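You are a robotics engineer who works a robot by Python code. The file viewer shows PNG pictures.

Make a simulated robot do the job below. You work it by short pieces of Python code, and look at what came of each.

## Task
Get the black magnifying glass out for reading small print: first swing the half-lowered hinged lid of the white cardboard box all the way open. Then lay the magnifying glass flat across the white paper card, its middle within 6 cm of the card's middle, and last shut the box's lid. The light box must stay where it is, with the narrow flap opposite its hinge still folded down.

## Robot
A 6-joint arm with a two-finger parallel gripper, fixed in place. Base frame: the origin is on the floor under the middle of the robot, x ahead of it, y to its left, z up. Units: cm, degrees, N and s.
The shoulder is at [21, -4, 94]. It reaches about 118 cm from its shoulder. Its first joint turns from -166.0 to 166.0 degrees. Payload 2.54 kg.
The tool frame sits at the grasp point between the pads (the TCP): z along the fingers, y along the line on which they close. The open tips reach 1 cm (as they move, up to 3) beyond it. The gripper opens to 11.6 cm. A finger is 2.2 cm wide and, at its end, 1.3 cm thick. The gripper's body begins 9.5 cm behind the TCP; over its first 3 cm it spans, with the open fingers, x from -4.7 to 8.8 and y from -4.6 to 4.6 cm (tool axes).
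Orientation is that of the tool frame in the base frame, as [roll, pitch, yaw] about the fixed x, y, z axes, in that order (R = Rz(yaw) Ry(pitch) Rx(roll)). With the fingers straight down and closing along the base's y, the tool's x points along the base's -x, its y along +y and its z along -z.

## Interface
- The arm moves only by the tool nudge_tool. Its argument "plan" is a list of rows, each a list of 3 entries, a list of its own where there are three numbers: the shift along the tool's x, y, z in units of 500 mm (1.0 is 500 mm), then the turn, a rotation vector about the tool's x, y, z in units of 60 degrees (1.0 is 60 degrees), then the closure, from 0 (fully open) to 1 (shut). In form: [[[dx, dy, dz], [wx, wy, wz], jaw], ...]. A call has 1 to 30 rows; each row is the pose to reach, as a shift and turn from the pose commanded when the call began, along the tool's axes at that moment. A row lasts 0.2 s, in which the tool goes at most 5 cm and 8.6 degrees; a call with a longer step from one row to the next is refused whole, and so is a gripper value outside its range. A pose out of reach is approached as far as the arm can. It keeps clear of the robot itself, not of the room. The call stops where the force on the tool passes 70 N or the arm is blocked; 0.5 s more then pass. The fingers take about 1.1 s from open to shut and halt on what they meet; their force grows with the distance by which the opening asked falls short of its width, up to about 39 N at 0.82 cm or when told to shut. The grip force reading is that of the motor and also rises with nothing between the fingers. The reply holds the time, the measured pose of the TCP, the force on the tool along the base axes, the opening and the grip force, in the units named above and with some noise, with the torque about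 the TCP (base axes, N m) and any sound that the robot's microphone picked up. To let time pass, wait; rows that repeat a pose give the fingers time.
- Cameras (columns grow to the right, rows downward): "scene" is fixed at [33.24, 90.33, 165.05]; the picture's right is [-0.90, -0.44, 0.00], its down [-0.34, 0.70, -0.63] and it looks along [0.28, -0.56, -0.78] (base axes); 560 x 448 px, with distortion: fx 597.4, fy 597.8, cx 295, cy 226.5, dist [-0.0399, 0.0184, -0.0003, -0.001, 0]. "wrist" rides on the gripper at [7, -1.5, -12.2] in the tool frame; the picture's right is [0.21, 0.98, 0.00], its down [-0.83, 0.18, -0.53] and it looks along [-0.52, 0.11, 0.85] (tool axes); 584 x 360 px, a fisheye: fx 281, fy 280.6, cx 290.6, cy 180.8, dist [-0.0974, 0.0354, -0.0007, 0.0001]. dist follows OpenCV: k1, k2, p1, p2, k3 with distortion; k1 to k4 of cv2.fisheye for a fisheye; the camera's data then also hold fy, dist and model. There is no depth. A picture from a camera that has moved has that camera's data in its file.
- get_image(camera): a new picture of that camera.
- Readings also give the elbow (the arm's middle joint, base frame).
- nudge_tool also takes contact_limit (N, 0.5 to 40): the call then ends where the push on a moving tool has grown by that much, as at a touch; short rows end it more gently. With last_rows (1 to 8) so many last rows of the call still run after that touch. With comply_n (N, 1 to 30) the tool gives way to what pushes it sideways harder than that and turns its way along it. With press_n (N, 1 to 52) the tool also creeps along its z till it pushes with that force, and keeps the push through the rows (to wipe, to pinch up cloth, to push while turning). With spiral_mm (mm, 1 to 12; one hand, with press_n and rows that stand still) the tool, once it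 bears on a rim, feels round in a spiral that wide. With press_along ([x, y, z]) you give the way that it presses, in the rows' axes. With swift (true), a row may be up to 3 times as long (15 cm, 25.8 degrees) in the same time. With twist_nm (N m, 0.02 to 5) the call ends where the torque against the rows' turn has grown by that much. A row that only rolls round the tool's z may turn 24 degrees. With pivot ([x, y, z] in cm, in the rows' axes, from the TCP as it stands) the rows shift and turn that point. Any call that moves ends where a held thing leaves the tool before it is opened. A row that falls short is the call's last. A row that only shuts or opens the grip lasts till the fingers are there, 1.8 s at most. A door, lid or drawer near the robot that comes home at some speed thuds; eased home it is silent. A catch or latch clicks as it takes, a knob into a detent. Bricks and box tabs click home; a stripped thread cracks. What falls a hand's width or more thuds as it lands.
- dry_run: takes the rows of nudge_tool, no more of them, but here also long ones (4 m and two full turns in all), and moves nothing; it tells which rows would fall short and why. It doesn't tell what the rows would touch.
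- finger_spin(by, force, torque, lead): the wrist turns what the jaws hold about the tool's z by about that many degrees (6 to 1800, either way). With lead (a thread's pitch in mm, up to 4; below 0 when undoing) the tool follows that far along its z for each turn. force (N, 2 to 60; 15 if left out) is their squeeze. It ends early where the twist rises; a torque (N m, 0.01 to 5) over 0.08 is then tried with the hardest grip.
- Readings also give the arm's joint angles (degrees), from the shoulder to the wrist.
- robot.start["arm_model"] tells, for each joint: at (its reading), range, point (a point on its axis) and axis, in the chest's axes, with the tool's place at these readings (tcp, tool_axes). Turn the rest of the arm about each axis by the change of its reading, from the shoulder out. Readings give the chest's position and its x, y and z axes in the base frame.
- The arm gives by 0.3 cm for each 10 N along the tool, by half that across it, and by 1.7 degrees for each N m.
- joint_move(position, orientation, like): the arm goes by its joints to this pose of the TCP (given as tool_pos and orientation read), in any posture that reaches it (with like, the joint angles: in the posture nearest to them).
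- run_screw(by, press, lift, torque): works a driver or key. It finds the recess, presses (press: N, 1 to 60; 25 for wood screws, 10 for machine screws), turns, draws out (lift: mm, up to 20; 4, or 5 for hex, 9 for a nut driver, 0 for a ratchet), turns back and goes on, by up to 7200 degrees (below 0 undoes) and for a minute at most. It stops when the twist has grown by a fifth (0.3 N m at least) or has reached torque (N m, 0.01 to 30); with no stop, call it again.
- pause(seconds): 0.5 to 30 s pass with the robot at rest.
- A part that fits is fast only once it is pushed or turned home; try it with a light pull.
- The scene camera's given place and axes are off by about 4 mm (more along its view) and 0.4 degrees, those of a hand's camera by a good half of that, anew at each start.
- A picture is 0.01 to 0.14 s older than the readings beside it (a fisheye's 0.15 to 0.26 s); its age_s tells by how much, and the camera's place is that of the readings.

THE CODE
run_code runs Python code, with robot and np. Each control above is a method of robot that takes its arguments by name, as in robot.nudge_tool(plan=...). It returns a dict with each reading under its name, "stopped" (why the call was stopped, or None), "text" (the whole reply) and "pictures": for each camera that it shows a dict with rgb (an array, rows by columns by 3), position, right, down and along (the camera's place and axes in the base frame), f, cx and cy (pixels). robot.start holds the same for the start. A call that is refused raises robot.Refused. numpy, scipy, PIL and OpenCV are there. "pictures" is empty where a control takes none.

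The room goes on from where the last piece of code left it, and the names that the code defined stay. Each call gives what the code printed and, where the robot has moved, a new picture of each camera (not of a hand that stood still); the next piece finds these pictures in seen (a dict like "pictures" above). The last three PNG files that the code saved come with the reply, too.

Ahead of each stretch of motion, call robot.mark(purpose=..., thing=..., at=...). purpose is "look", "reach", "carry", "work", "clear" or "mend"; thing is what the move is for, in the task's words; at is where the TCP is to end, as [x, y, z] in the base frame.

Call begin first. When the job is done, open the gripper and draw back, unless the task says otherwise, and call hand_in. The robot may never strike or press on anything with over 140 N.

Request:
begin()

```text
The code runs in /workdir/runs/start0.
time: 0.0
tool_pos: [35.52, 34.19, 123.84]
orientation: [180.0, 0.0, -179.9]
ft_force: [-0.2, -0.2, -0.4]
moment: [0.03, 0.0, 0.0]
grip_width: 11.6
grasp_force: 0.0
joint angles: [-69.0, -9.5, 0.0, 74.7, 0.0, 89.9, 69.0]
elbow: [18.39, -10.87, 138.15]
chest position: [21.05, 0.05, 93.96]
chest axes: [[1.0, 0.0004, -0.0005], [-0.0004, 1.0, -0.0004], [0.0005, 0.0004, 1.0]]
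at 0 s; pictures: scene, wrist
```

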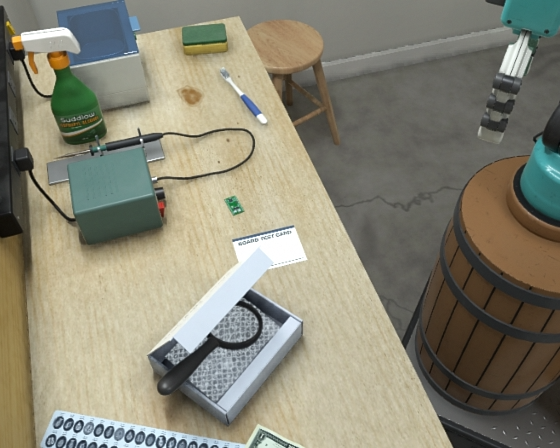

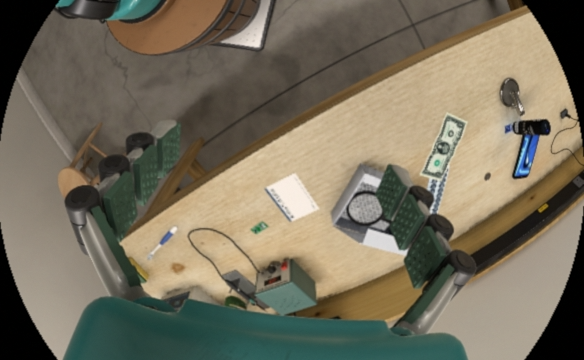

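```python
import numpy as np, cv2
from PIL import Image
s=robot.start
print({k:v for k,v in s.items() if k!='pictures'})
for c,p in s['pictures'].items():
    print(c,{k:v for k,v in p.items() if k!='rgb'})
im=Image.fromarray(s['pictures']['scene']['rgb'])
im.crop((130,210,330,440)).resize((1000,1150),Image.LANCZOS).save('a.png')
im=Image.fromarray(s['pictures']['wrist']['rgb'])
im.crop((250,130,470,290)).resize((1320,960),Image.LANCZOS).save('b.png')
```

```text
{'stopped': None, 'text': 'time: 0.0\ntool_pos: [35.52, 34.19, 123.84]\norientation: [180.0, 0.0, -179.9]\nft_force: [-0.2, -0.2, -0.4]\nmoment: [0.03, 0.0, 0.0]\ngrip_width: 11.6\ngrasp_force: 0.0\njoint angles: [-69.0, -9.5, 0.0, 74.7, 0.0, 89.9, 69.0]\nelbow: [18.39, -10.87, 138.15]\nchest position: [21.05, 0.05, 93.96]\nchest axes: [[1.0, 0.0004, -0.0005], [-0.0004, 1.0, -0.0004], [0.0005, 0.0004, 1.0]]', 'time': 0.0, 'tool_pos': [35.52, 34.19, 123.84], 'orientation': [180.0, 0.0, -179.9], 'ft_force': [-0.2, -0.2, -0.4], 'moment': [0.03, 0.0, 0.0], 'grip_width': 11.6, 'grasp_force': 0.0, 'joint angles': [-69.0, -9.5, 0.0, 74.7, 0.0, 89.9, 69.0], 'elbow': [18.39, -10.87, 138.15], 'chest position': [21.05, 0.05, 93.96], 'chest axes': [[1.0, 0.0004, -0.0005], [-0.0004, 1.0, -0.0004], [0.0005, 0.0004, 1.0]], 'arm_model': {'at': [-69.05, -9.45, 0.0, 74.67, 0.03, 89.95, 69.0], 'range': [[-164.0, 164.0], [-52.0, 84.0], [0.0, 0.0], [28.0, 167.0], [-164.0, 164.0], [-115.0, 115.0], [-172.0, 172.0]], 'point': [[-0.04, -4.03, -15.92], [-0.05, -4.04, 0.08], [-0.84, -6.09, 13.25], [-2.68, -10.88, 43.99], [10.93, 24.67, 54.45], [14.5, 34.01, 54.45], [14.5, 34.02, 47.95]], 'axis': [[0.0005, 0.0004, -1.0], [0.0, 0.0, 0.0], [0.0, 0.0, 0.0], [0.0, 0.0, 0.0], [0.3576, 0.9339, 0.0006], [-0.9339, 0.3576, 0.0001], [0.0004, 0.0014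, -1.0]], 'slides': [False, False, False, False, False, False, False], 'tcp': [14.51, 34.04, 29.95], 'tool_axes': [[-1.0, -0.0009, -0.0004], [-0.0009, 1.0, 0.0014], [0.0004, 0.0014, -1.0]]}}
scene {'position': array([ 33.24,  90.33, 165.05]), 'right': array([-0.8986, -0.4388,  0.    ]), 'down': array([-0.3417,  0.6997, -0.6275]), 'along': array([ 0.2753, -0.5638, -0.7786]), 'f': 597.4, 'cx': 295.0, 'cy': 226.5, 'fy': 597.8, 'dist': array([-0.0399,  0.0184, -0.0003, -0.001 ,  0.    ]), 'model': 'radial', 'age_s': 0.128}
wrist {'position': array([ 28.7 ,  32.7 , 135.89]), 'right': array([-2.157e-01,  9.764e-01,  4.000e-04]), 'down': array([0.8261, 0.1823, 0.5331]), 'along': array([ 0.5205,  0.1153, -0.846 ]), 'f': 281.0, 'cx': 290.6, 'cy': 180.8, 'fy': 280.6, 'dist': array([-0.0974,  0.0354, -0.0007,  0.0001]), 'model': 'fisheye', 'age_s': 0.201}
at 0 s; pictures: a.png, b.png
```

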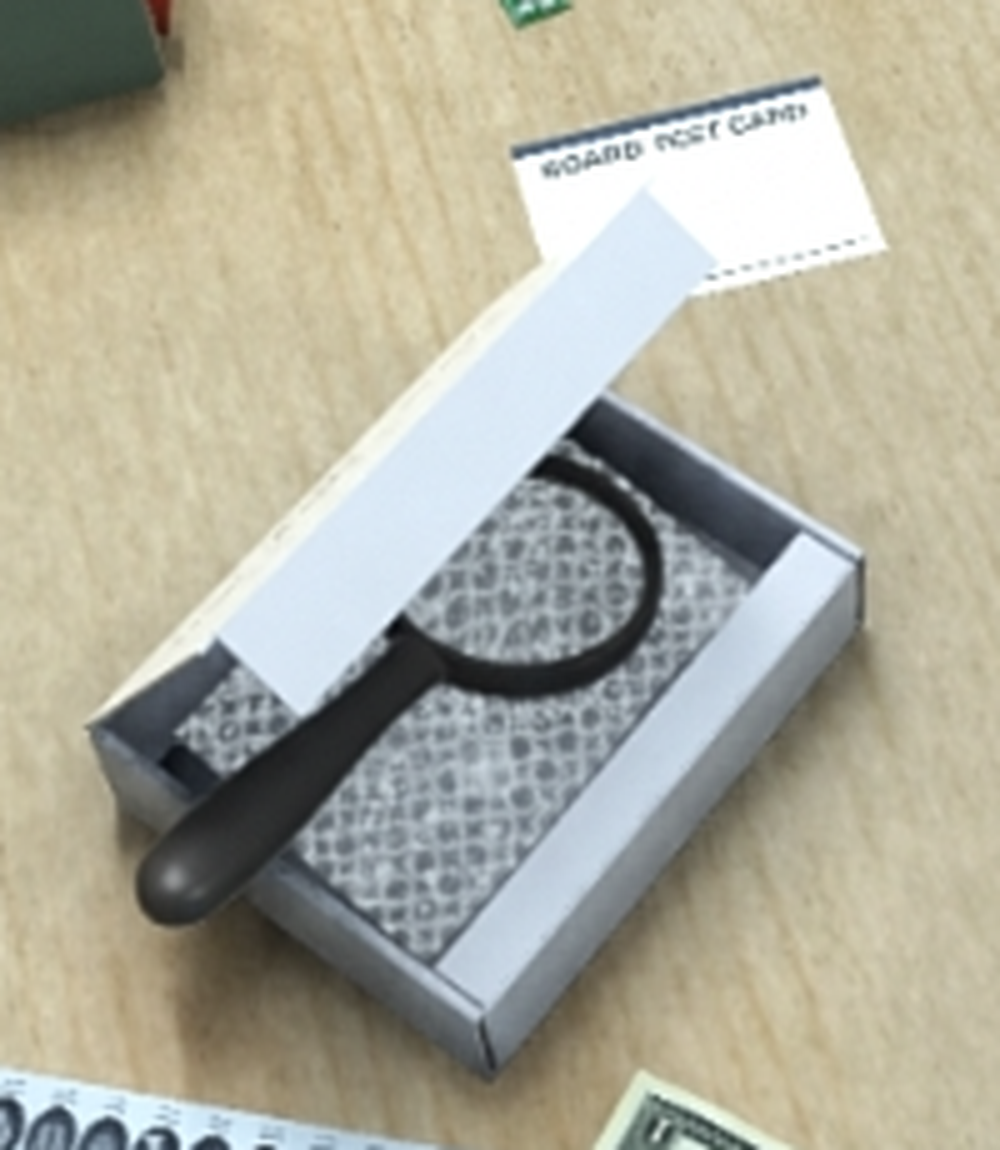

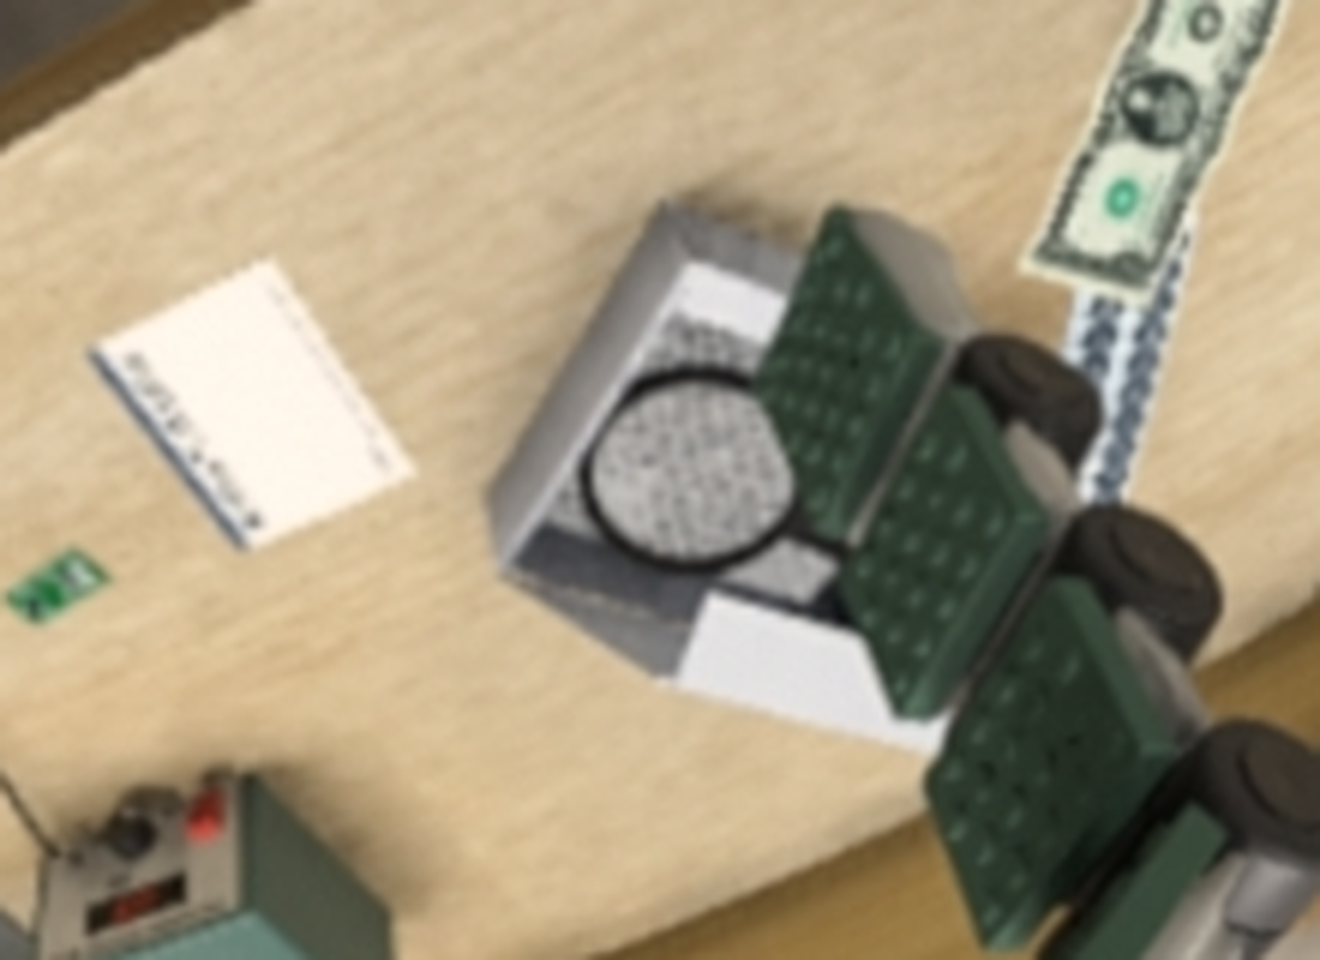

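```python
from scipy.spatial.transform import Rotation as Rot
from scipy.optimize import least_squares
def KD(p): return np.array([[p['f'],0,p['cx']],[0,p['fy'],p['cy']],[0,0,1.]]), np.array(p['dist'],float)
def CR(p):
    M=np.array([p['right'],p['down'],p['along']]).T
    U,_,V=np.linalg.svd(M); return U@V
def ray(p,uv):
    K,D=KD(p); a=np.array(uv,float).reshape(1,1,2)
    n=(cv2.fisheye.undistortPoints(a,K,D) if p['model']=='fisheye' else cv2.undistortPoints(a,K,D)).ravel()
    d=CR(p)@np.array([n[0],n[1],1]); return np.array(p['position'],float), d/np.linalg.norm(d)
def proj(p,P):
    K,D=KD(p); P=np.atleast_2d(np.array(P,float)); Q=(P-p['position'])@CR(p)
    Q=np.ascontiguousarray(Q).reshape(-1,1,3)
    if p['model']=='fisheye': u,_=cv2.fisheye.projectPoints(Q,np.zeros(3),np.zeros(3),K,D)
    else: u,_=cv2.projectPoints(Q,np.zeros(3),np.zeros(3),K,D)
    return u.reshape(-1,2)
def onz(p,uv,z):
    o,d=ray(p,uv); return o+d*(z-o[2])/d[2]
def tri(obs):
    A=np.zeros((3,3));b=np.zeros(3);R=[ray(p,uv) for p,uv in obs]
    for o,d in R:
        M=np.eye(3)-np.outer(d,d);A+=M;b+=M@o
    X=np.linalg.solve(A,b)
    return X,[np.linalg.norm(np.cross(X-o,d)) for o,d in R]
def avg(cam,n=8):
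    ps=[robot.get_image(camera=cam)['pictures'][cam] for i in range(n)]
    p=dict(ps[-1]); p['rgb']=np.mean([q['rgb'].astype(float) for q in ps],0).round().astype(np.uint8)
    for k in ['position','right','down','along']: p[k]=np.mean([q[k] for q in ps],0)
    return p
from PIL import ImageDraw
def crop(p,box,sc,name,lines=(),pts=(),grid=10,gamma=1):
    a=p['rgb']
    if gamma!=1: a=(255*(a/255.)**gamma).astype(np.uint8)
    im=Image.fromarray(a).crop(box); im=im.resize((im.width*sc,im.height*sc),Image.BICUBIC)
    d=ImageDraw.Draw(im)
    f=lambda u:((u[0]-box[0]+.5)*sc,(u[1]-box[1]+.5)*sc)
    if grid:
        for x in range((box[0]//grid+1)*grid,box[2],grid):
            X=f((x,0))[0]; d.line([(X,0),(X,8)],fill='red'); d.text((X+2,8),str(x),fill='red')
            for y in range((box[1]//grid+1)*grid,box[3],grid):
                Y=f((0,y))[1]; d.ellipse([X-1,Y-1,X+1,Y+1],fill='red')
        for y in range((box[1]//grid+1)*grid,box[3],grid):
            Y=f((0,y))[1]; d.line([(0,Y),(8,Y)],fill='red'); d.text((10,Y-4),str(y),fill='red')
    for L in lines:
        col='lime'
        if isinstance(L,tuple): L,col=L
        L=np.array(L,float)
        PP=np.concatenate([np.linspace(L[i],L[i+1],8) for i in range(len(L)-1)])
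        d.line([f(u) for u in proj(p,PP)],fill=col,width=1)
    for P in pts:
        X,Y=f(proj(p,P)[0]); d.ellipse([X-3,Y-3,X+3,Y+3],outline='cyan')
    im.save(name)
np.set_printoptions(precision=2,suppress=True)
S0=avg('scene');W0=avg('wrist')
sa=lambda x,y:(130+x/5-.5,210+y/5-.5)
wb=lambda x,y:(250+x/6-.5,130+y/6-.5)
for n,a,b in [('card1',sa(820,76),wb(88,352)),('card2',sa(510,148),wb(245,552)),('card3',sa(887,249),wb(270,258)),
  ('flap tip',sa(718,262),wb(708,592)),('flap root',sa(648,186),wb(676,682)),('box front top',sa(864,555),wb(683,222)),('box front bot',sa(864,620),wb(665,200))]:
    print(n,*tri([(S0,a),(W0,b)]))
crop(S0,(135,235,315,435),6,'a.png');crop(W0,(320,150,430,270),10,'b.png')
```

```text
card1 [60.91 34.33 88.12] [np.float64(0.08203457095298675), np.float64(0.08203457095298042)]
card2 [68.6  41.49 88.09] [np.float64(0.02392718518342823), np.float64(0.02392718518340814)]
card3 [56.   39.6  87.94] [np.float64(0.1246320841588008), np.float64(0.12463208415881055)]
flap tip [ 55.33  51.58 102.68] [np.float64(0.07065671809830751), np.float64(0.07065671809832204)]
flap root [ 57.49  51.17 104.15] [np.float64(0.057961765076947426), np.float64(0.05796176507693534)]
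box front top [50.73 51.59 90.75] [np.float64(0.337133985179638), np.float64(0.3371339851796243)]
box front bot [50.92 51.9  87.97] [np.float64(0.12027937506248894), np.float64(0.12027937506249291)]
at 0 s; pictures: a.png, b.png
```

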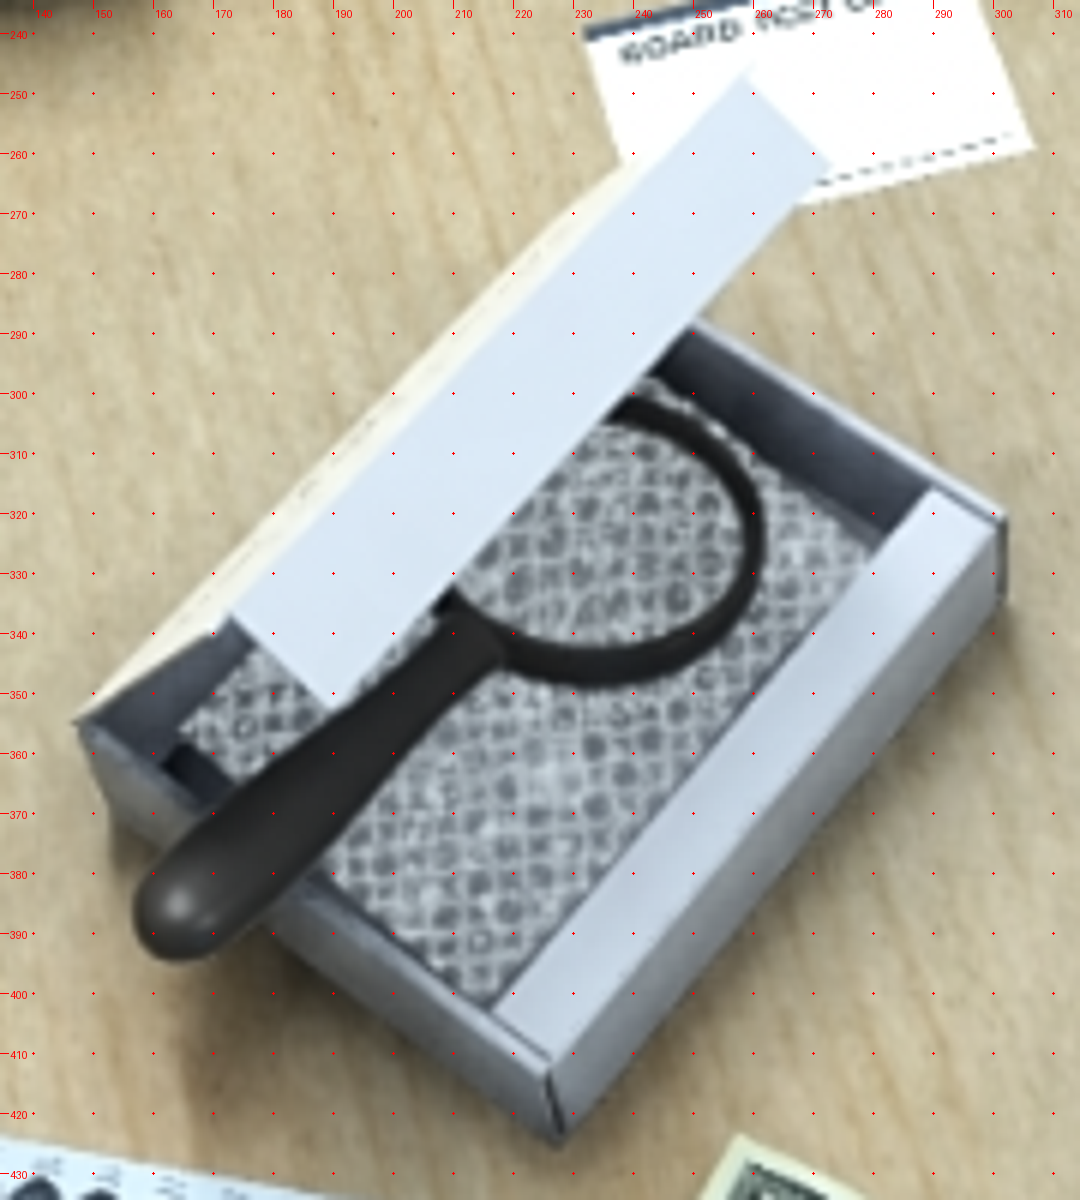

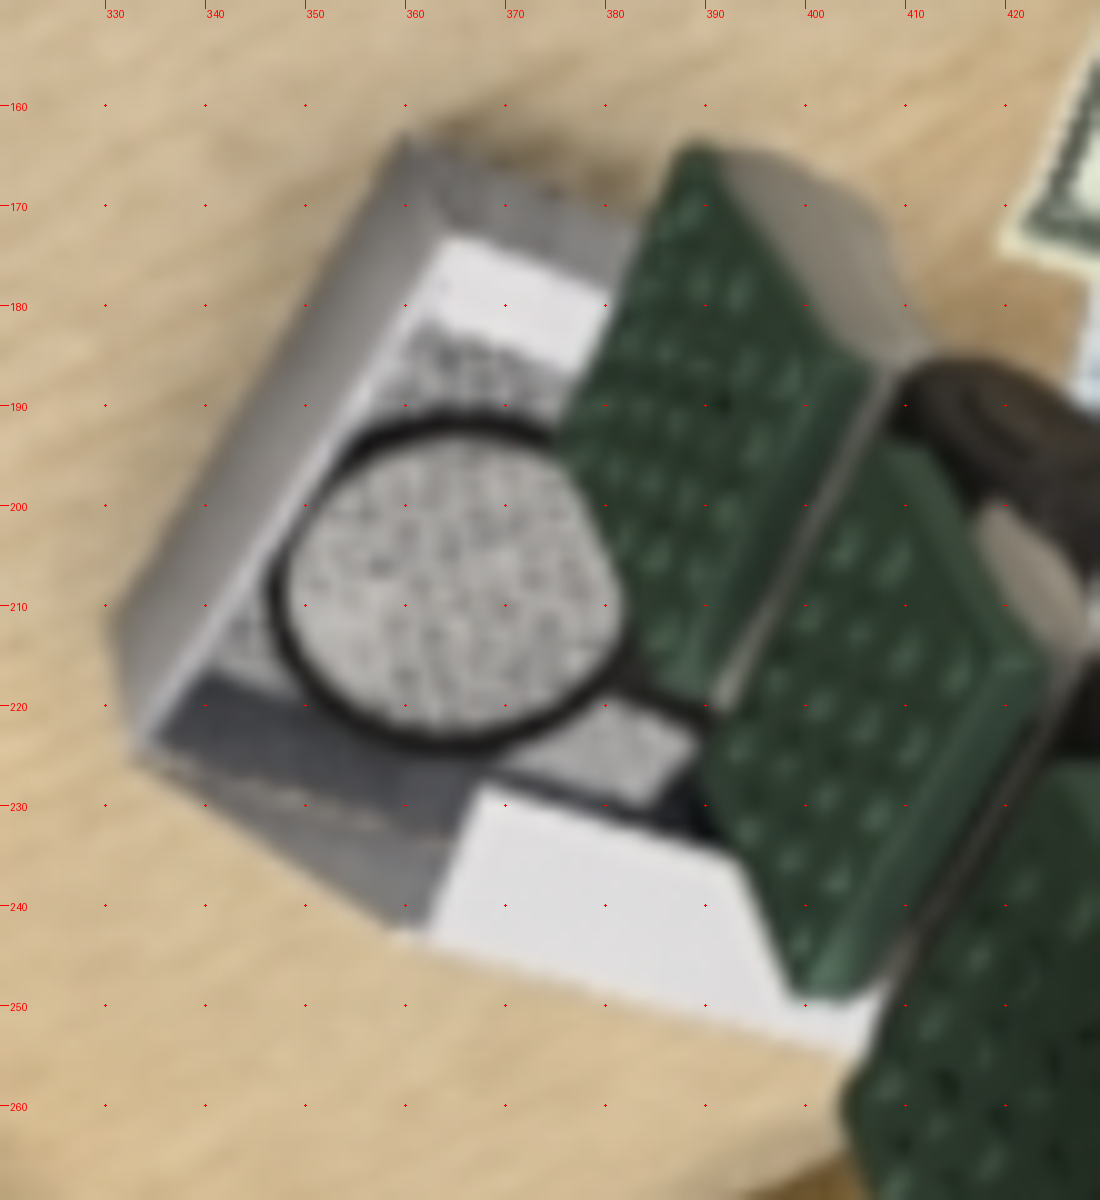

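```python
def boxpts(q):
    x0,y0,yaw,L,W,H,th,LL,FL,fa,ins,zt=q
    v=np.array([-np.sin(np.radians(yaw)),np.cos(np.radians(yaw)),0]); u=np.array([-v[1],v[0],0]); z=np.array([0,0,1.])
    O=np.array([x0,y0,zt]); P={}
    t=np.radians(th); e=np.cos(t)*u+np.sin(t)*z; t2=t-np.radians(fa); f=np.cos(t2)*u+np.sin(t2)*z
    for s,n in((-1,'m'),(1,'p')):
        P['bb'+n]=O+s*L/2*v; P['bt'+n]=P['bb'+n]+H*z
        P['fb'+n]=P['bb'+n]+W*u; P['ft'+n]=P['fb'+n]+H*z
        P['lc'+n]=P['bt'+n]+LL*e; P['fr'+n]=P['lc'+n]-s*ins*v; P['fe'+n]=P['fr'+n]+FL*f
    return P
obs=[(S0,'ftm',(302,320.5)),(S0,'fbm',(302,334.5)),(S0,'ftp',(225.5,413)),(S0,'fbp',(227.5,425.5)),(S0,'btp',(147,355)),(S0,'bbp',(153.5,370)),
(S0,'frm',(259,246.5)),(S0,'fem',(273.3,261.8)),(S0,'frp',(172.8,336.8)),(S0,'fep',(190,352.5)),(S0,'lcp',(169.5,340)),
(W0,'fbm',(360,162.5)),(W0,'ftm',(363.5,172.5)),(W0,'bbm',(330,211)),(W0,'btm',(332.5,225.5)),(W0,'lcm',(358,242.5)),(W0,'frm',(362,243.5)),(W0,'fem',(367.7,228))]
def res(q):
    P=boxpts(q); return np.concatenate([proj(p,P[n])[0]-uv for p,n,uv in obs])
r=least_squares(res,[65,57,-12,18,13,4,60,13,3,90,.5,88]); q0=r.x
print(r.x, r.fun.reshape(-1,2))
def boxlines(q):
    P=boxpts(q); return [[P[k] for k in s.split()] for s in ['bbm bbp fbp fbm bbm btm btp ftp ftm btm lcm lcp btp bbp','fbp ftp','fbm ftm','frm fem fep frp']]
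for k,v in boxpts(q0).items(): print(k,v)
crop(S0,(135,235,315,435),6,'a.png',boxlines(q0));crop(W0,(320,150,430,270),10,'b.png',boxlines(q0))
crop(S0,(0,0,560,448),2,'c.png',grid=50)
for uv in [(30,300),(28,440),(24,235),(80,243),(163,228),(20,235)]: print(uv,onz(S0,uv,88))
```

```text
[65.83 57.8  -9.7  16.75 13.65  4.35 60.2  13.97  2.72 87.62  0.44 87.5 ] [[-0.16 -1.49]
 [-0.43 -0.4 ]
 [-0.51  0.21]
 [ 0.53  0.26]
 [-0.07  0.45]
 [-0.53 -0.36]
 [-1.12  0.13]
 [-0.08 -0.49]
 [-0.1  -0.27]
 [-0.07  0.28]
 [ 0.55 -0.67]
 [-0.19 -1.19]
 [ 1.14 -0.2 ]
 [-0.05  0.35]
 [-0.31 -1.39]
 [ 1.5  -0.32]
 [-0.31 -0.73]
 [ 0.05 -0.32]]
bbm [64.42 49.55 87.5 ]
btm [64.42 49.55 91.85]
fbm [50.96 51.85 87.5 ]
ftm [50.96 51.85 91.85]
lcm [ 57.58  50.72 103.97]
frm [ 57.65  51.15 103.97]
fem [ 55.28  51.56 102.72]
bbp [67.24 66.06 87.5 ]
btp [67.24 66.06 91.85]
fbp [53.79 68.36 87.5 ]
ftp [53.79 68.36 91.85]
lcp [ 60.4   67.23 103.97]
frp [ 60.33  66.79 103.97]
fep [ 57.95  67.2  102.72]
(30, 300) [90.3  65.02 88.  ]
(28, 440) [75.98 81.66 88.  ]
(24, 235) [99.81 55.75 88.  ]
(80, 243) [90.39 52.98 88.  ]
(163, 228) [79.98 44.41 88.  ]
(20, 235) [100.41  56.04  88.  ]
at 0 s; pictures: a.png, b.png, c.png
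```

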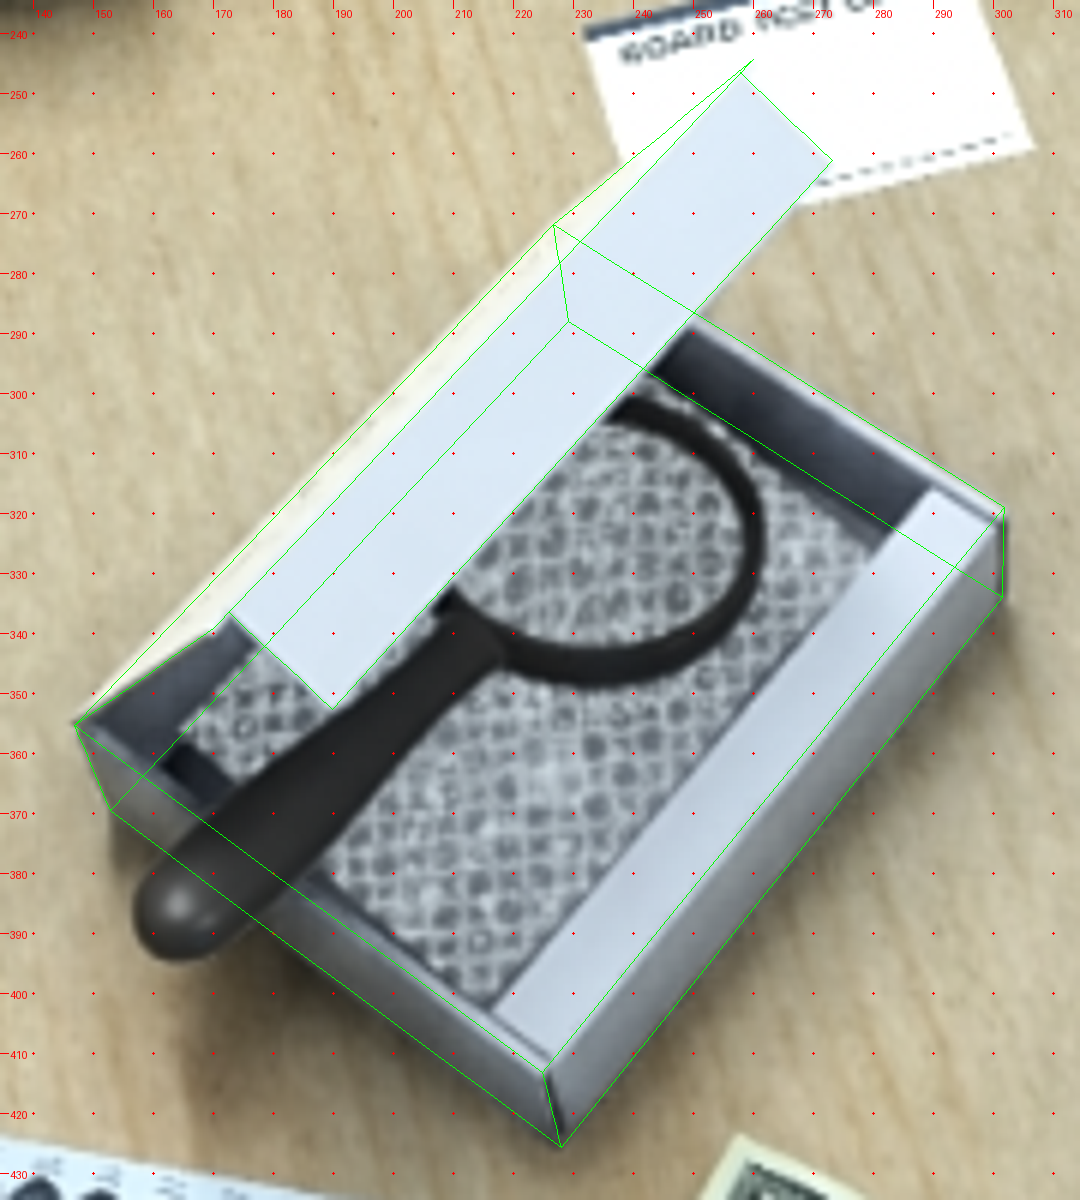

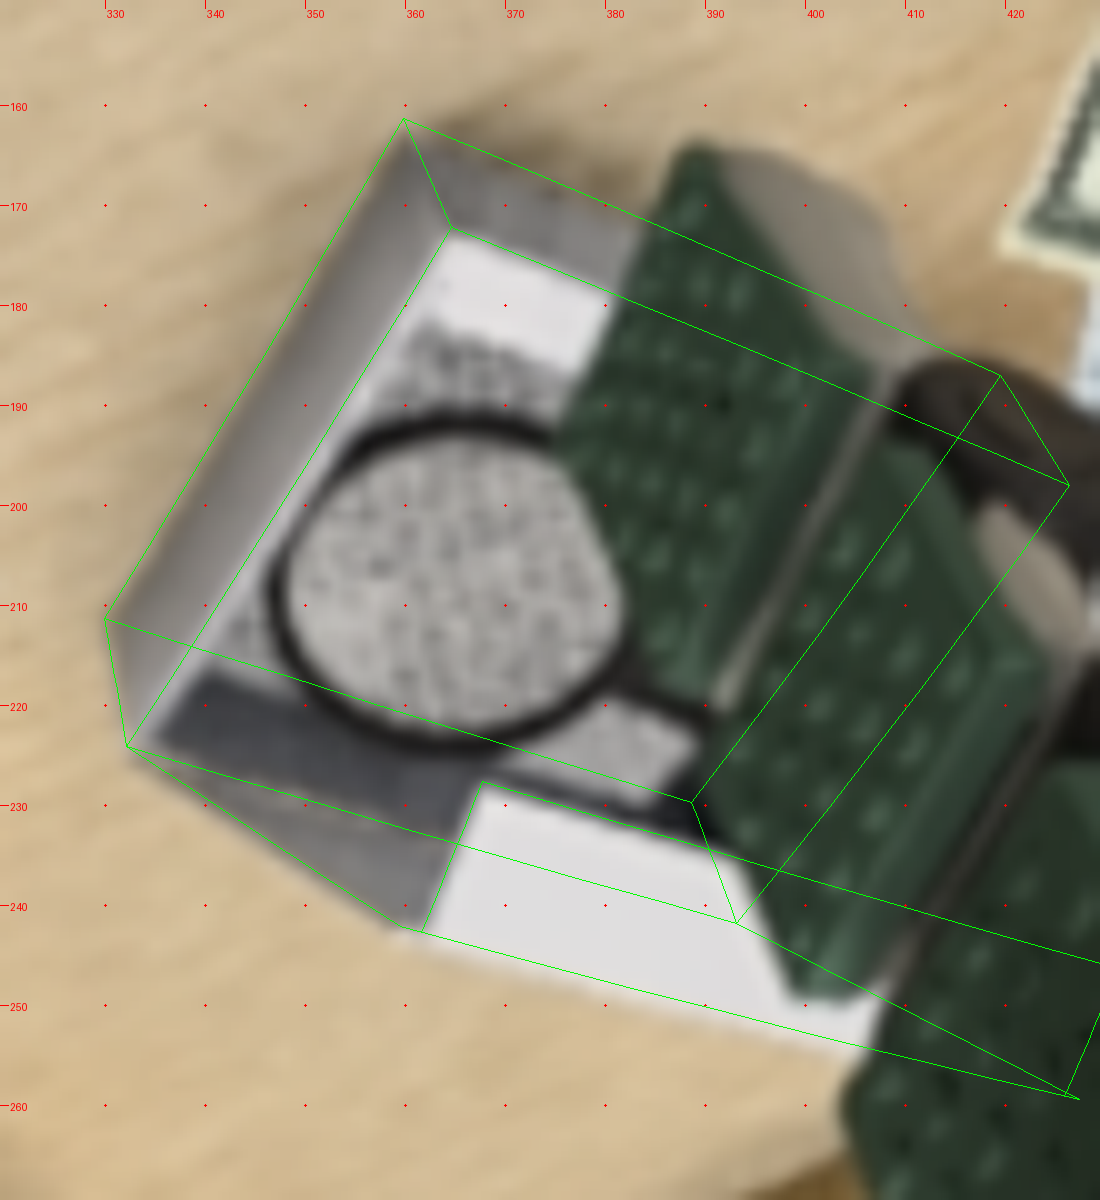

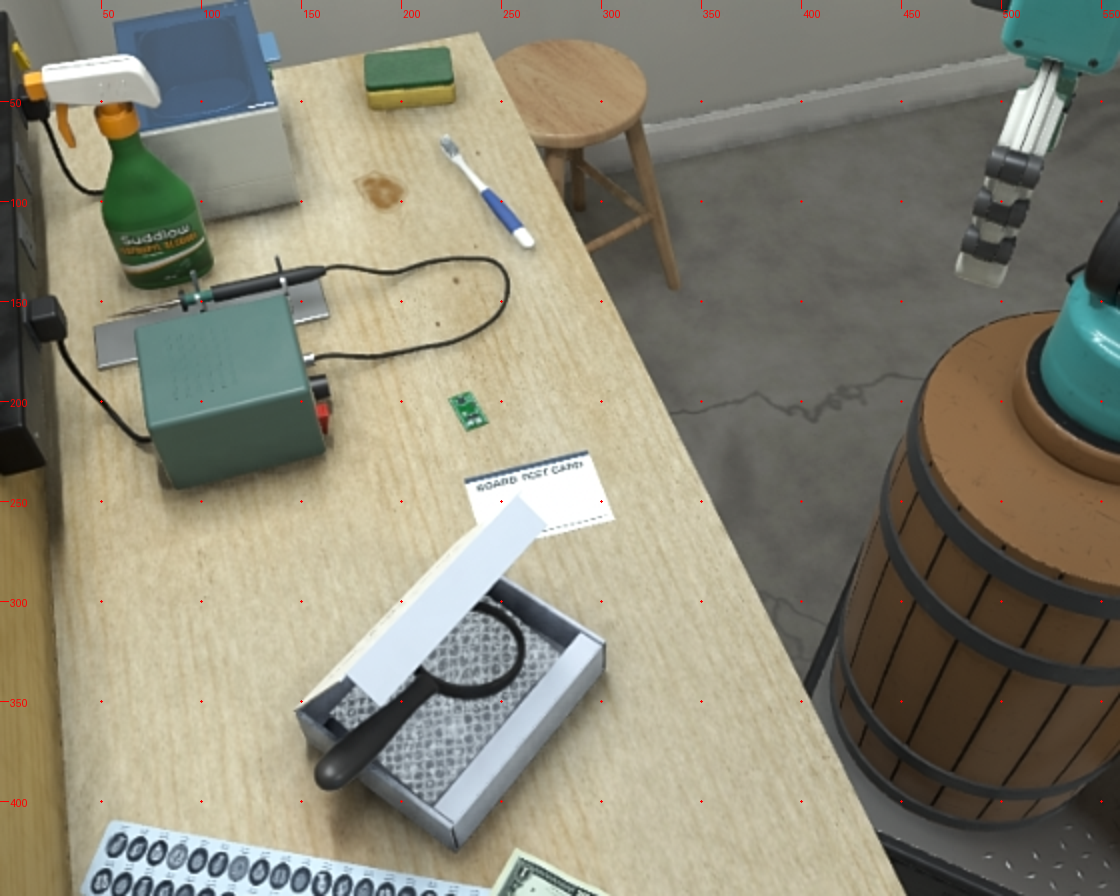

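```python
from scipy.spatial.transform import Slerp
from scipy.ndimage import gaussian_filter1d
Z=np.array([0,0,1.])
def setbox(q):
    global HO,U,V
    V=np.array([-np.sin(np.radians(q[2])),np.cos(np.radians(q[2])),0]); U=np.array([-V[1],V[0],0]); HO=np.array([q[0],q[1],q[11]+q[5]])
setbox(q0)
B=lambda u,v,h: HO+u*U+v*V+h*Z
toB=lambda P: np.array([(P-HO)@U,(P-HO)@V,(P-HO)@Z])
def Rpush(a):
    a=np.radians(a); z=-np.cos(a)*U-np.sin(a)*Z; y=V; return Rot.from_matrix(np.array([np.cross(y,z),y,z]).T)
def meas(r): return np.array(r['tool_pos']),Rot.from_euler('xyz',r['orientation'],degrees=True)
cmd=[*meas(robot.start),0.]
def path(wps,vs=4.,ws=7.,smooth=1.0,acc=3.):
    # wps: (pos,Rot,jaw); corner-rounded, eased rows
    W=[tuple(cmd)]+list(wps)
    d=[max(np.linalg.norm(b[0]-a[0])/vs,np.degrees((a[1].inv()*b[1]).magnitude())/ws,1e-3) for a,b in zip(W,W[1:])]
    s=np.r_[0,np.cumsum(d)]; N=600; t=np.linspace(0,s[-1],N)
    P=np.array([np.interp(t,s,[w[0][k] for w in W]) for k in range(3)]).T
    J=np.interp(t,s,[w[2] for w in W])
    Q=Slerp(s,Rot.concatenate([w[1] for w in W]))(np.clip(t,0,s[-1])).as_quat()
    for i in range(1,N):
        if Q[i]@Q[i-1]<0: Q[i]*=-1
    X=np.c_[P,Q,J]
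    if smooth:
        E=np.r_[2*X[0]-X[:0:-1],X,2*X[-1]-X[-2::-1]]
        X=gaussian_filter1d(E,min(smooth*N/s[-1],N/4),axis=0)[N-1:2*N-1]
    S=s[-1]; ta=min(acc,np.sqrt(S*acc)); vm=ta/acc; T=S/vm+ta; n=max(int(np.ceil(T)),1)
    out=[]
    for k in range(1,n+1):
        tt=T*k/n
        ss=.5*vm/ta*tt**2 if tt<ta else (S-.5*vm/ta*(T-tt)**2 if tt>T-ta else .5*vm*ta+vm*(tt-ta))
        x=np.array([np.interp(ss,t,X[:,j]) for j in range(8)])
        out.append((x[:3],Rot.from_quat(x[3:7]),float(np.clip(x[7],0,1))))
    return out
def rows(ps):
    p0,R0,_=cmd
    return [[(R0.inv().apply(p-p0)/50).tolist(),((R0.inv()*R).as_rotvec(degrees=True)/60).tolist(),j] for p,R,j in ps]
def run(ps,show=True,**kw):
    global cmd,last
    r=robot.nudge_tool(plan=rows(ps),**kw); last=r
    m=meas(r)
    if r['stopped']: cmd=[m[0],m[1],ps[-1][2]]
    else: cmd=list(ps[-1])
    if show: print(r['text']); print('stopped',r['stopped'],'err',m[0]-ps[-1][0],(m[1]*ps[-1][1].inv()).as_rotvec(degrees=True))
    return r
TIP=2.8
def pushpose(th,a,r=10.,back=0.,v=0.):
    R=Rpush(a); t=np.radians(th)
    C=B(r*np.cos(t),v,r*np.sin(t))
    return (C-R.apply([-1.1,0,TIP+back]),R,1.)
pre=pushpose(60,15,back=7.5)
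print(pre[0],toB(pre[0]))
mid=(B(21,-2,14),Rpush(24),1.)
ps=path([mid,pre],smooth=1.3)
for p,R,j in ps: print(p,toB(p+R.apply([0,0,3])),toB(p+R.apply([9,0,-11])),round(j,2))
print(robot.dry_run(plan=rows(ps+[pushpose(t,15+(t-60)*.6) for t in range(60,181,20)]))['text'])
```

```text
[ 50.81  60.37 102.11] [15.23  0.   10.26]
[ 35.67  34.59 123.55] [ 25.77 -27.96  28.7 ] [ 34.89 -29.49  42.54] 0.02
[ 36.11  35.79 122.69] [ 25.37 -26.68  27.85] [ 35.25 -28.21  41.16] 0.06
[ 36.85  37.8  121.26] [ 24.71 -24.56  26.45] [ 35.78 -26.06  38.78] 0.14
[ 37.78  40.31 119.46] [ 23.88 -21.91  24.73] [ 36.32 -23.35  35.7 ] 0.24
[ 38.7   42.84 117.66] [ 23.06 -19.25  23.04] [ 36.7  -20.59  32.49] 0.34
[ 39.63  45.36 115.86] [ 22.26 -16.6   21.39] [ 36.91 -17.81  29.2 ] 0.44
[ 40.56  47.88 114.06] [ 21.48 -13.96  19.78] [ 36.94 -15.01  25.84] 0.54
[ 41.5   50.4  112.25] [ 20.71 -11.32  18.19] [ 36.78 -12.18  22.43] 0.64
[ 42.46  52.9  110.45] [19.94 -8.71 16.63] [36.41 -9.36 18.99] 0.74
[ 43.55  55.28 108.63] [19.06 -6.2  15.09] [35.69 -6.63 15.57] 0.84
[ 44.99  57.36 106.79] [17.82 -3.93 13.52] [34.41 -4.16 12.2 ] 0.91
[ 47.01  58.91 104.9 ] [15.96 -2.06 11.9 ] [32.34 -2.16  8.94] 0.97
[ 49.04  59.8  103.36] [14.04 -0.86 10.57] [30.15 -0.89  6.41] 0.99
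[ 50.37  60.23 102.42] [12.77 -0.21  9.76] [28.69 -0.22  4.91] 1.0
[ 50.81  60.37 102.11] [12.34  0.    9.49] [28.19  0.    4.42] 1.0
every row is in reach
at 0 s; pictures: scene, wrist
```

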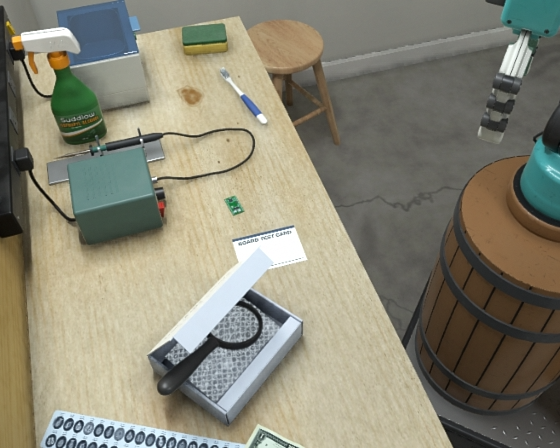

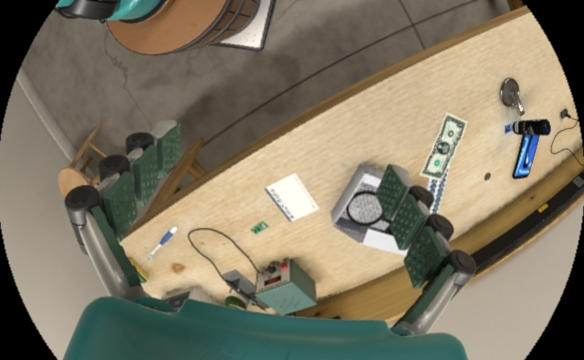

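```python
o=onz(W0,(505,92),88);print(o); assert o[1]>80
robot.mark(purpose="reach",thing="hinged lid of the white cardboard box",at=pushpose(60,15)[0].tolist())
run(ps)
S1=avg('scene');W1=avg('wrist')
def fing(pose,tip=None,w=0):
    tip=TIP if tip is None else tip
    p,R=pose[:2]; out=[]
    for s in(-1,1):
        a=s*w/2;b=s*(w/2+1.3)
        out+= [([p+R.apply(x) for x in [[-1.1,a,tip-3],[-1.1,a,tip],[-1.1,b,tip],[1.1,b,tip],[1.1,a,tip],[1.1,a,tip-3],[1.1,a,tip],[-1.1,a,tip]]],'magenta')]
    return out
crop(S1,(135,220,375,435),5,'a.png',boxlines(q0)+fing(meas(last)));crop(W1,(0,0,584,360),2,'b.png',boxlines(q0)+fing(meas(last)),grid=20)
```

```text
[24.53 81.41 88.  ]
time: 4.0
tool_pos: [50.79, 60.37, 102.16]
orientation: [179.7, 74.7, 169.8]
ft_force: [-0.6, 0.5, 0.4]
moment: [0.02, 0.01, -0.01]
grip_width: 0.0
grasp_force: 30.5
joint angles: [-84.6, 34.9, 0.0, 123.4, -74.8, 94.2, 91.4]
elbow: [23.41, 21.4, 130.13]
joints allow a turn about the tool's z of: [80.0, -260.0]
chest position: [20.92, 0.24, 93.97]
chest axes: [[1.0, 0.0, -0.0005], [0.0, 1.0, -0.0017], [0.0005, 0.0017, 1.0]]
stopped None err [-0.02  0.    0.05] [ 0.13  0.28 -0.21]
at 4 s; pictures: scene, wrist, a.png, b.png
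```

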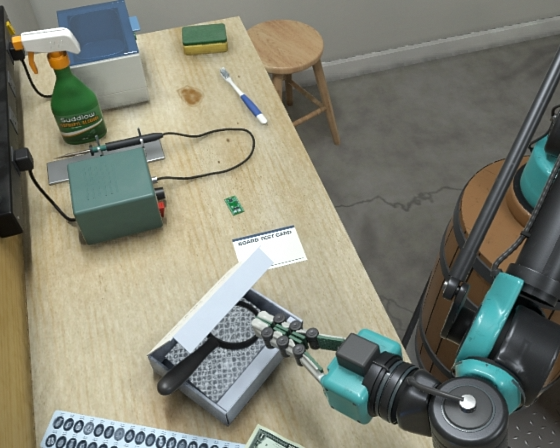

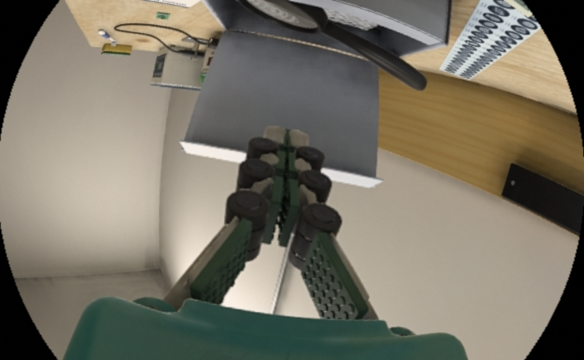

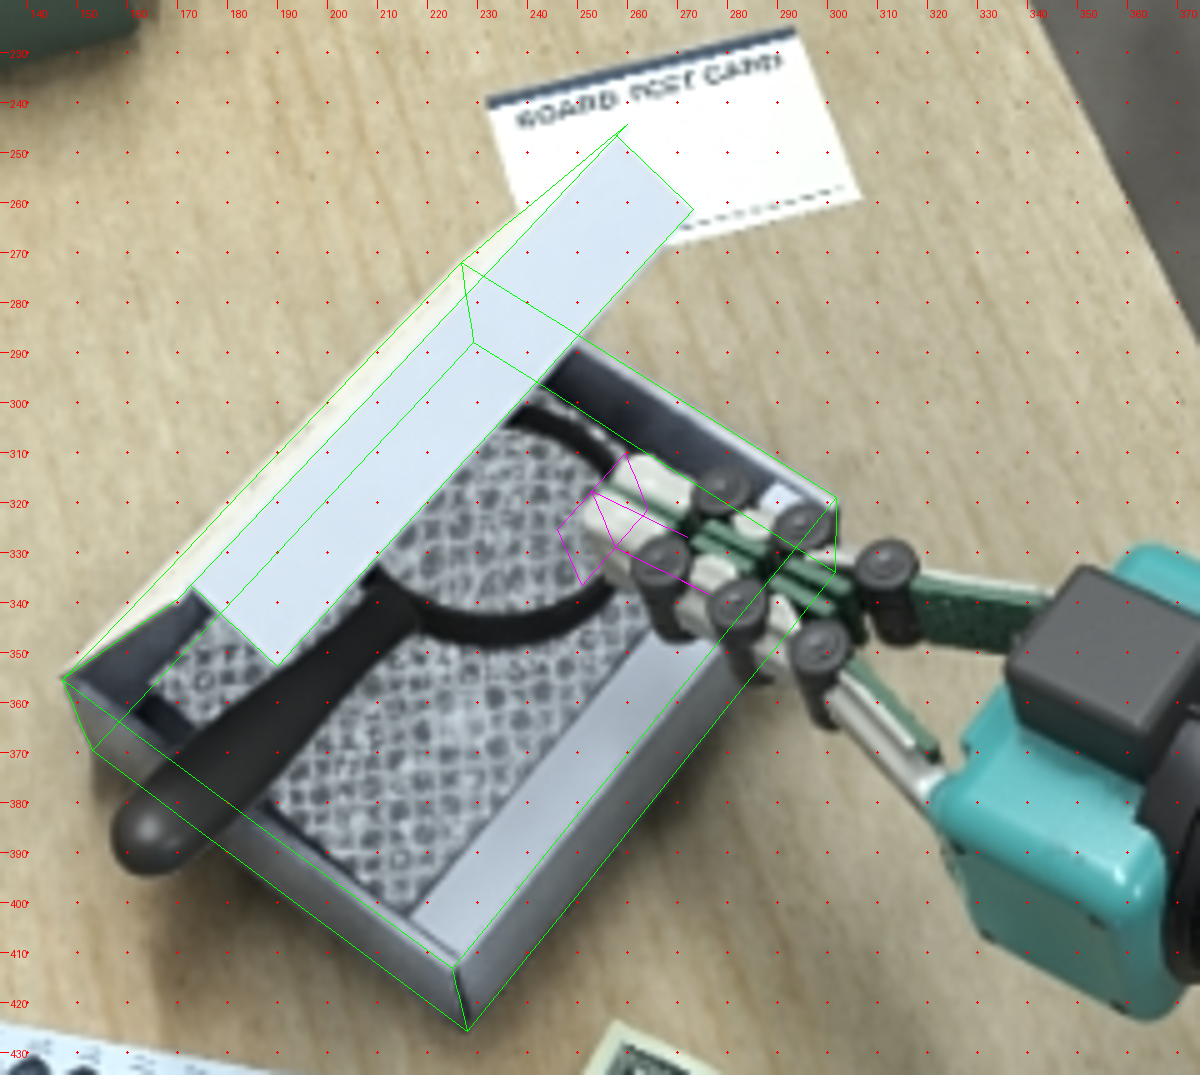

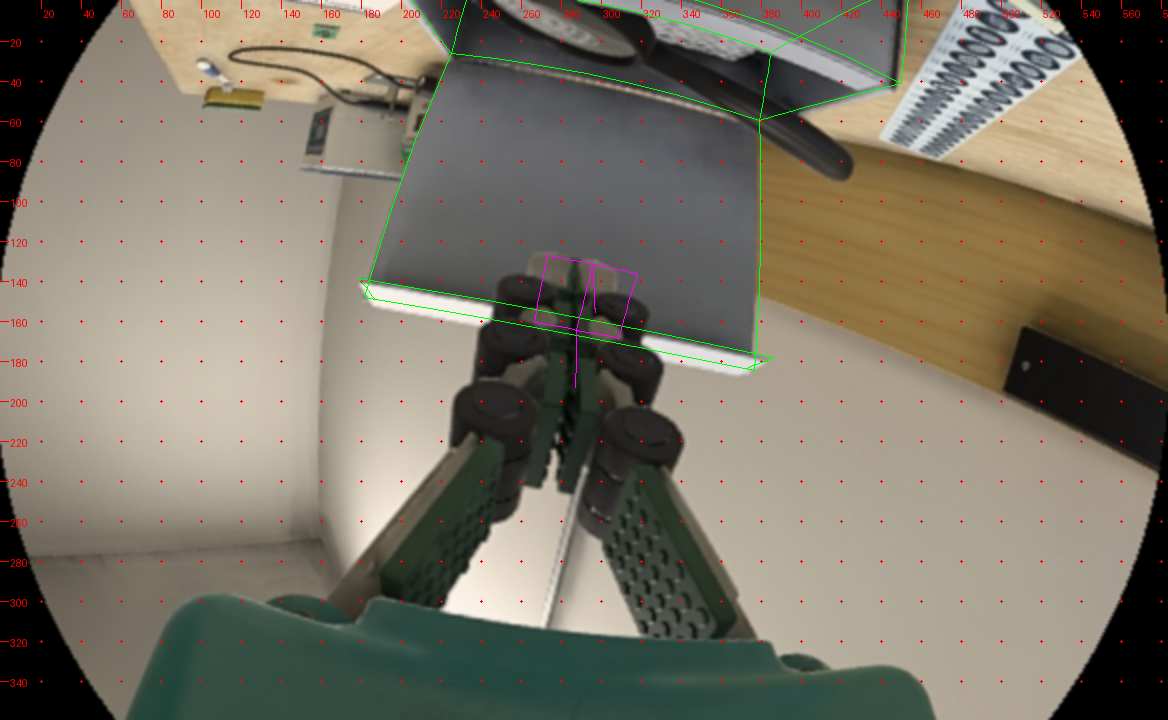

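```python
TIP=2.65
A=lambda t:15+(t-60)*.6
ps=path([pushpose(60,15,back=.4)],vs=2.2,acc=2)
robot.mark(purpose="work",thing="hinged lid of the white cardboard box",at=pushpose(96,A(96))[0].tolist())
ps=path([pushpose(t,A(t)) for t in range(60,97,4)],vs=1.0,ws=4,smooth=.5)
print(len(ps))
run(ps)
S2=avg('scene',4);W2=avg('wrist',4)
def ql(th):
    q=q0.copy();q[6]=th;return q
crop(S2,(100,220,340,435),5,'a.png',boxlines(ql(96))+fing(meas(last)));crop(W2,(0,0,584,360),2,'b.png',boxlines(ql(96))+fing(meas(last)),grid=20)
```

```text
18
time: 7.9
tool_pos: [64.2, 58.13, 102.55]
orientation: [-179.9, 53.4, 170.5]
ft_force: [0.4, -0.1, -0.1]
moment: [0.0, -0.01, -0.03]
grip_width: 0.0
grasp_force: 30.2
joint angles: [-70.0, 30.8, 0.0, 112.1, -52.9, 81.7, 83.8]
elbow: [28.63, 17.41, 132.2]
joints allow a turn about the tool's z of: [80.0, -250.0]
chest position: [20.93, 0.23, 93.97]
chest axes: [[1.0, 0.0, -0.0007], [0.0, 1.0, -0.0015], [0.0007, 0.0015, 1.0]]
stopped None err [0.08 0.03 0.06] [-0.06  0.01  0.12]
at 8 s; pictures: scene, wrist, a.png, b.png
```

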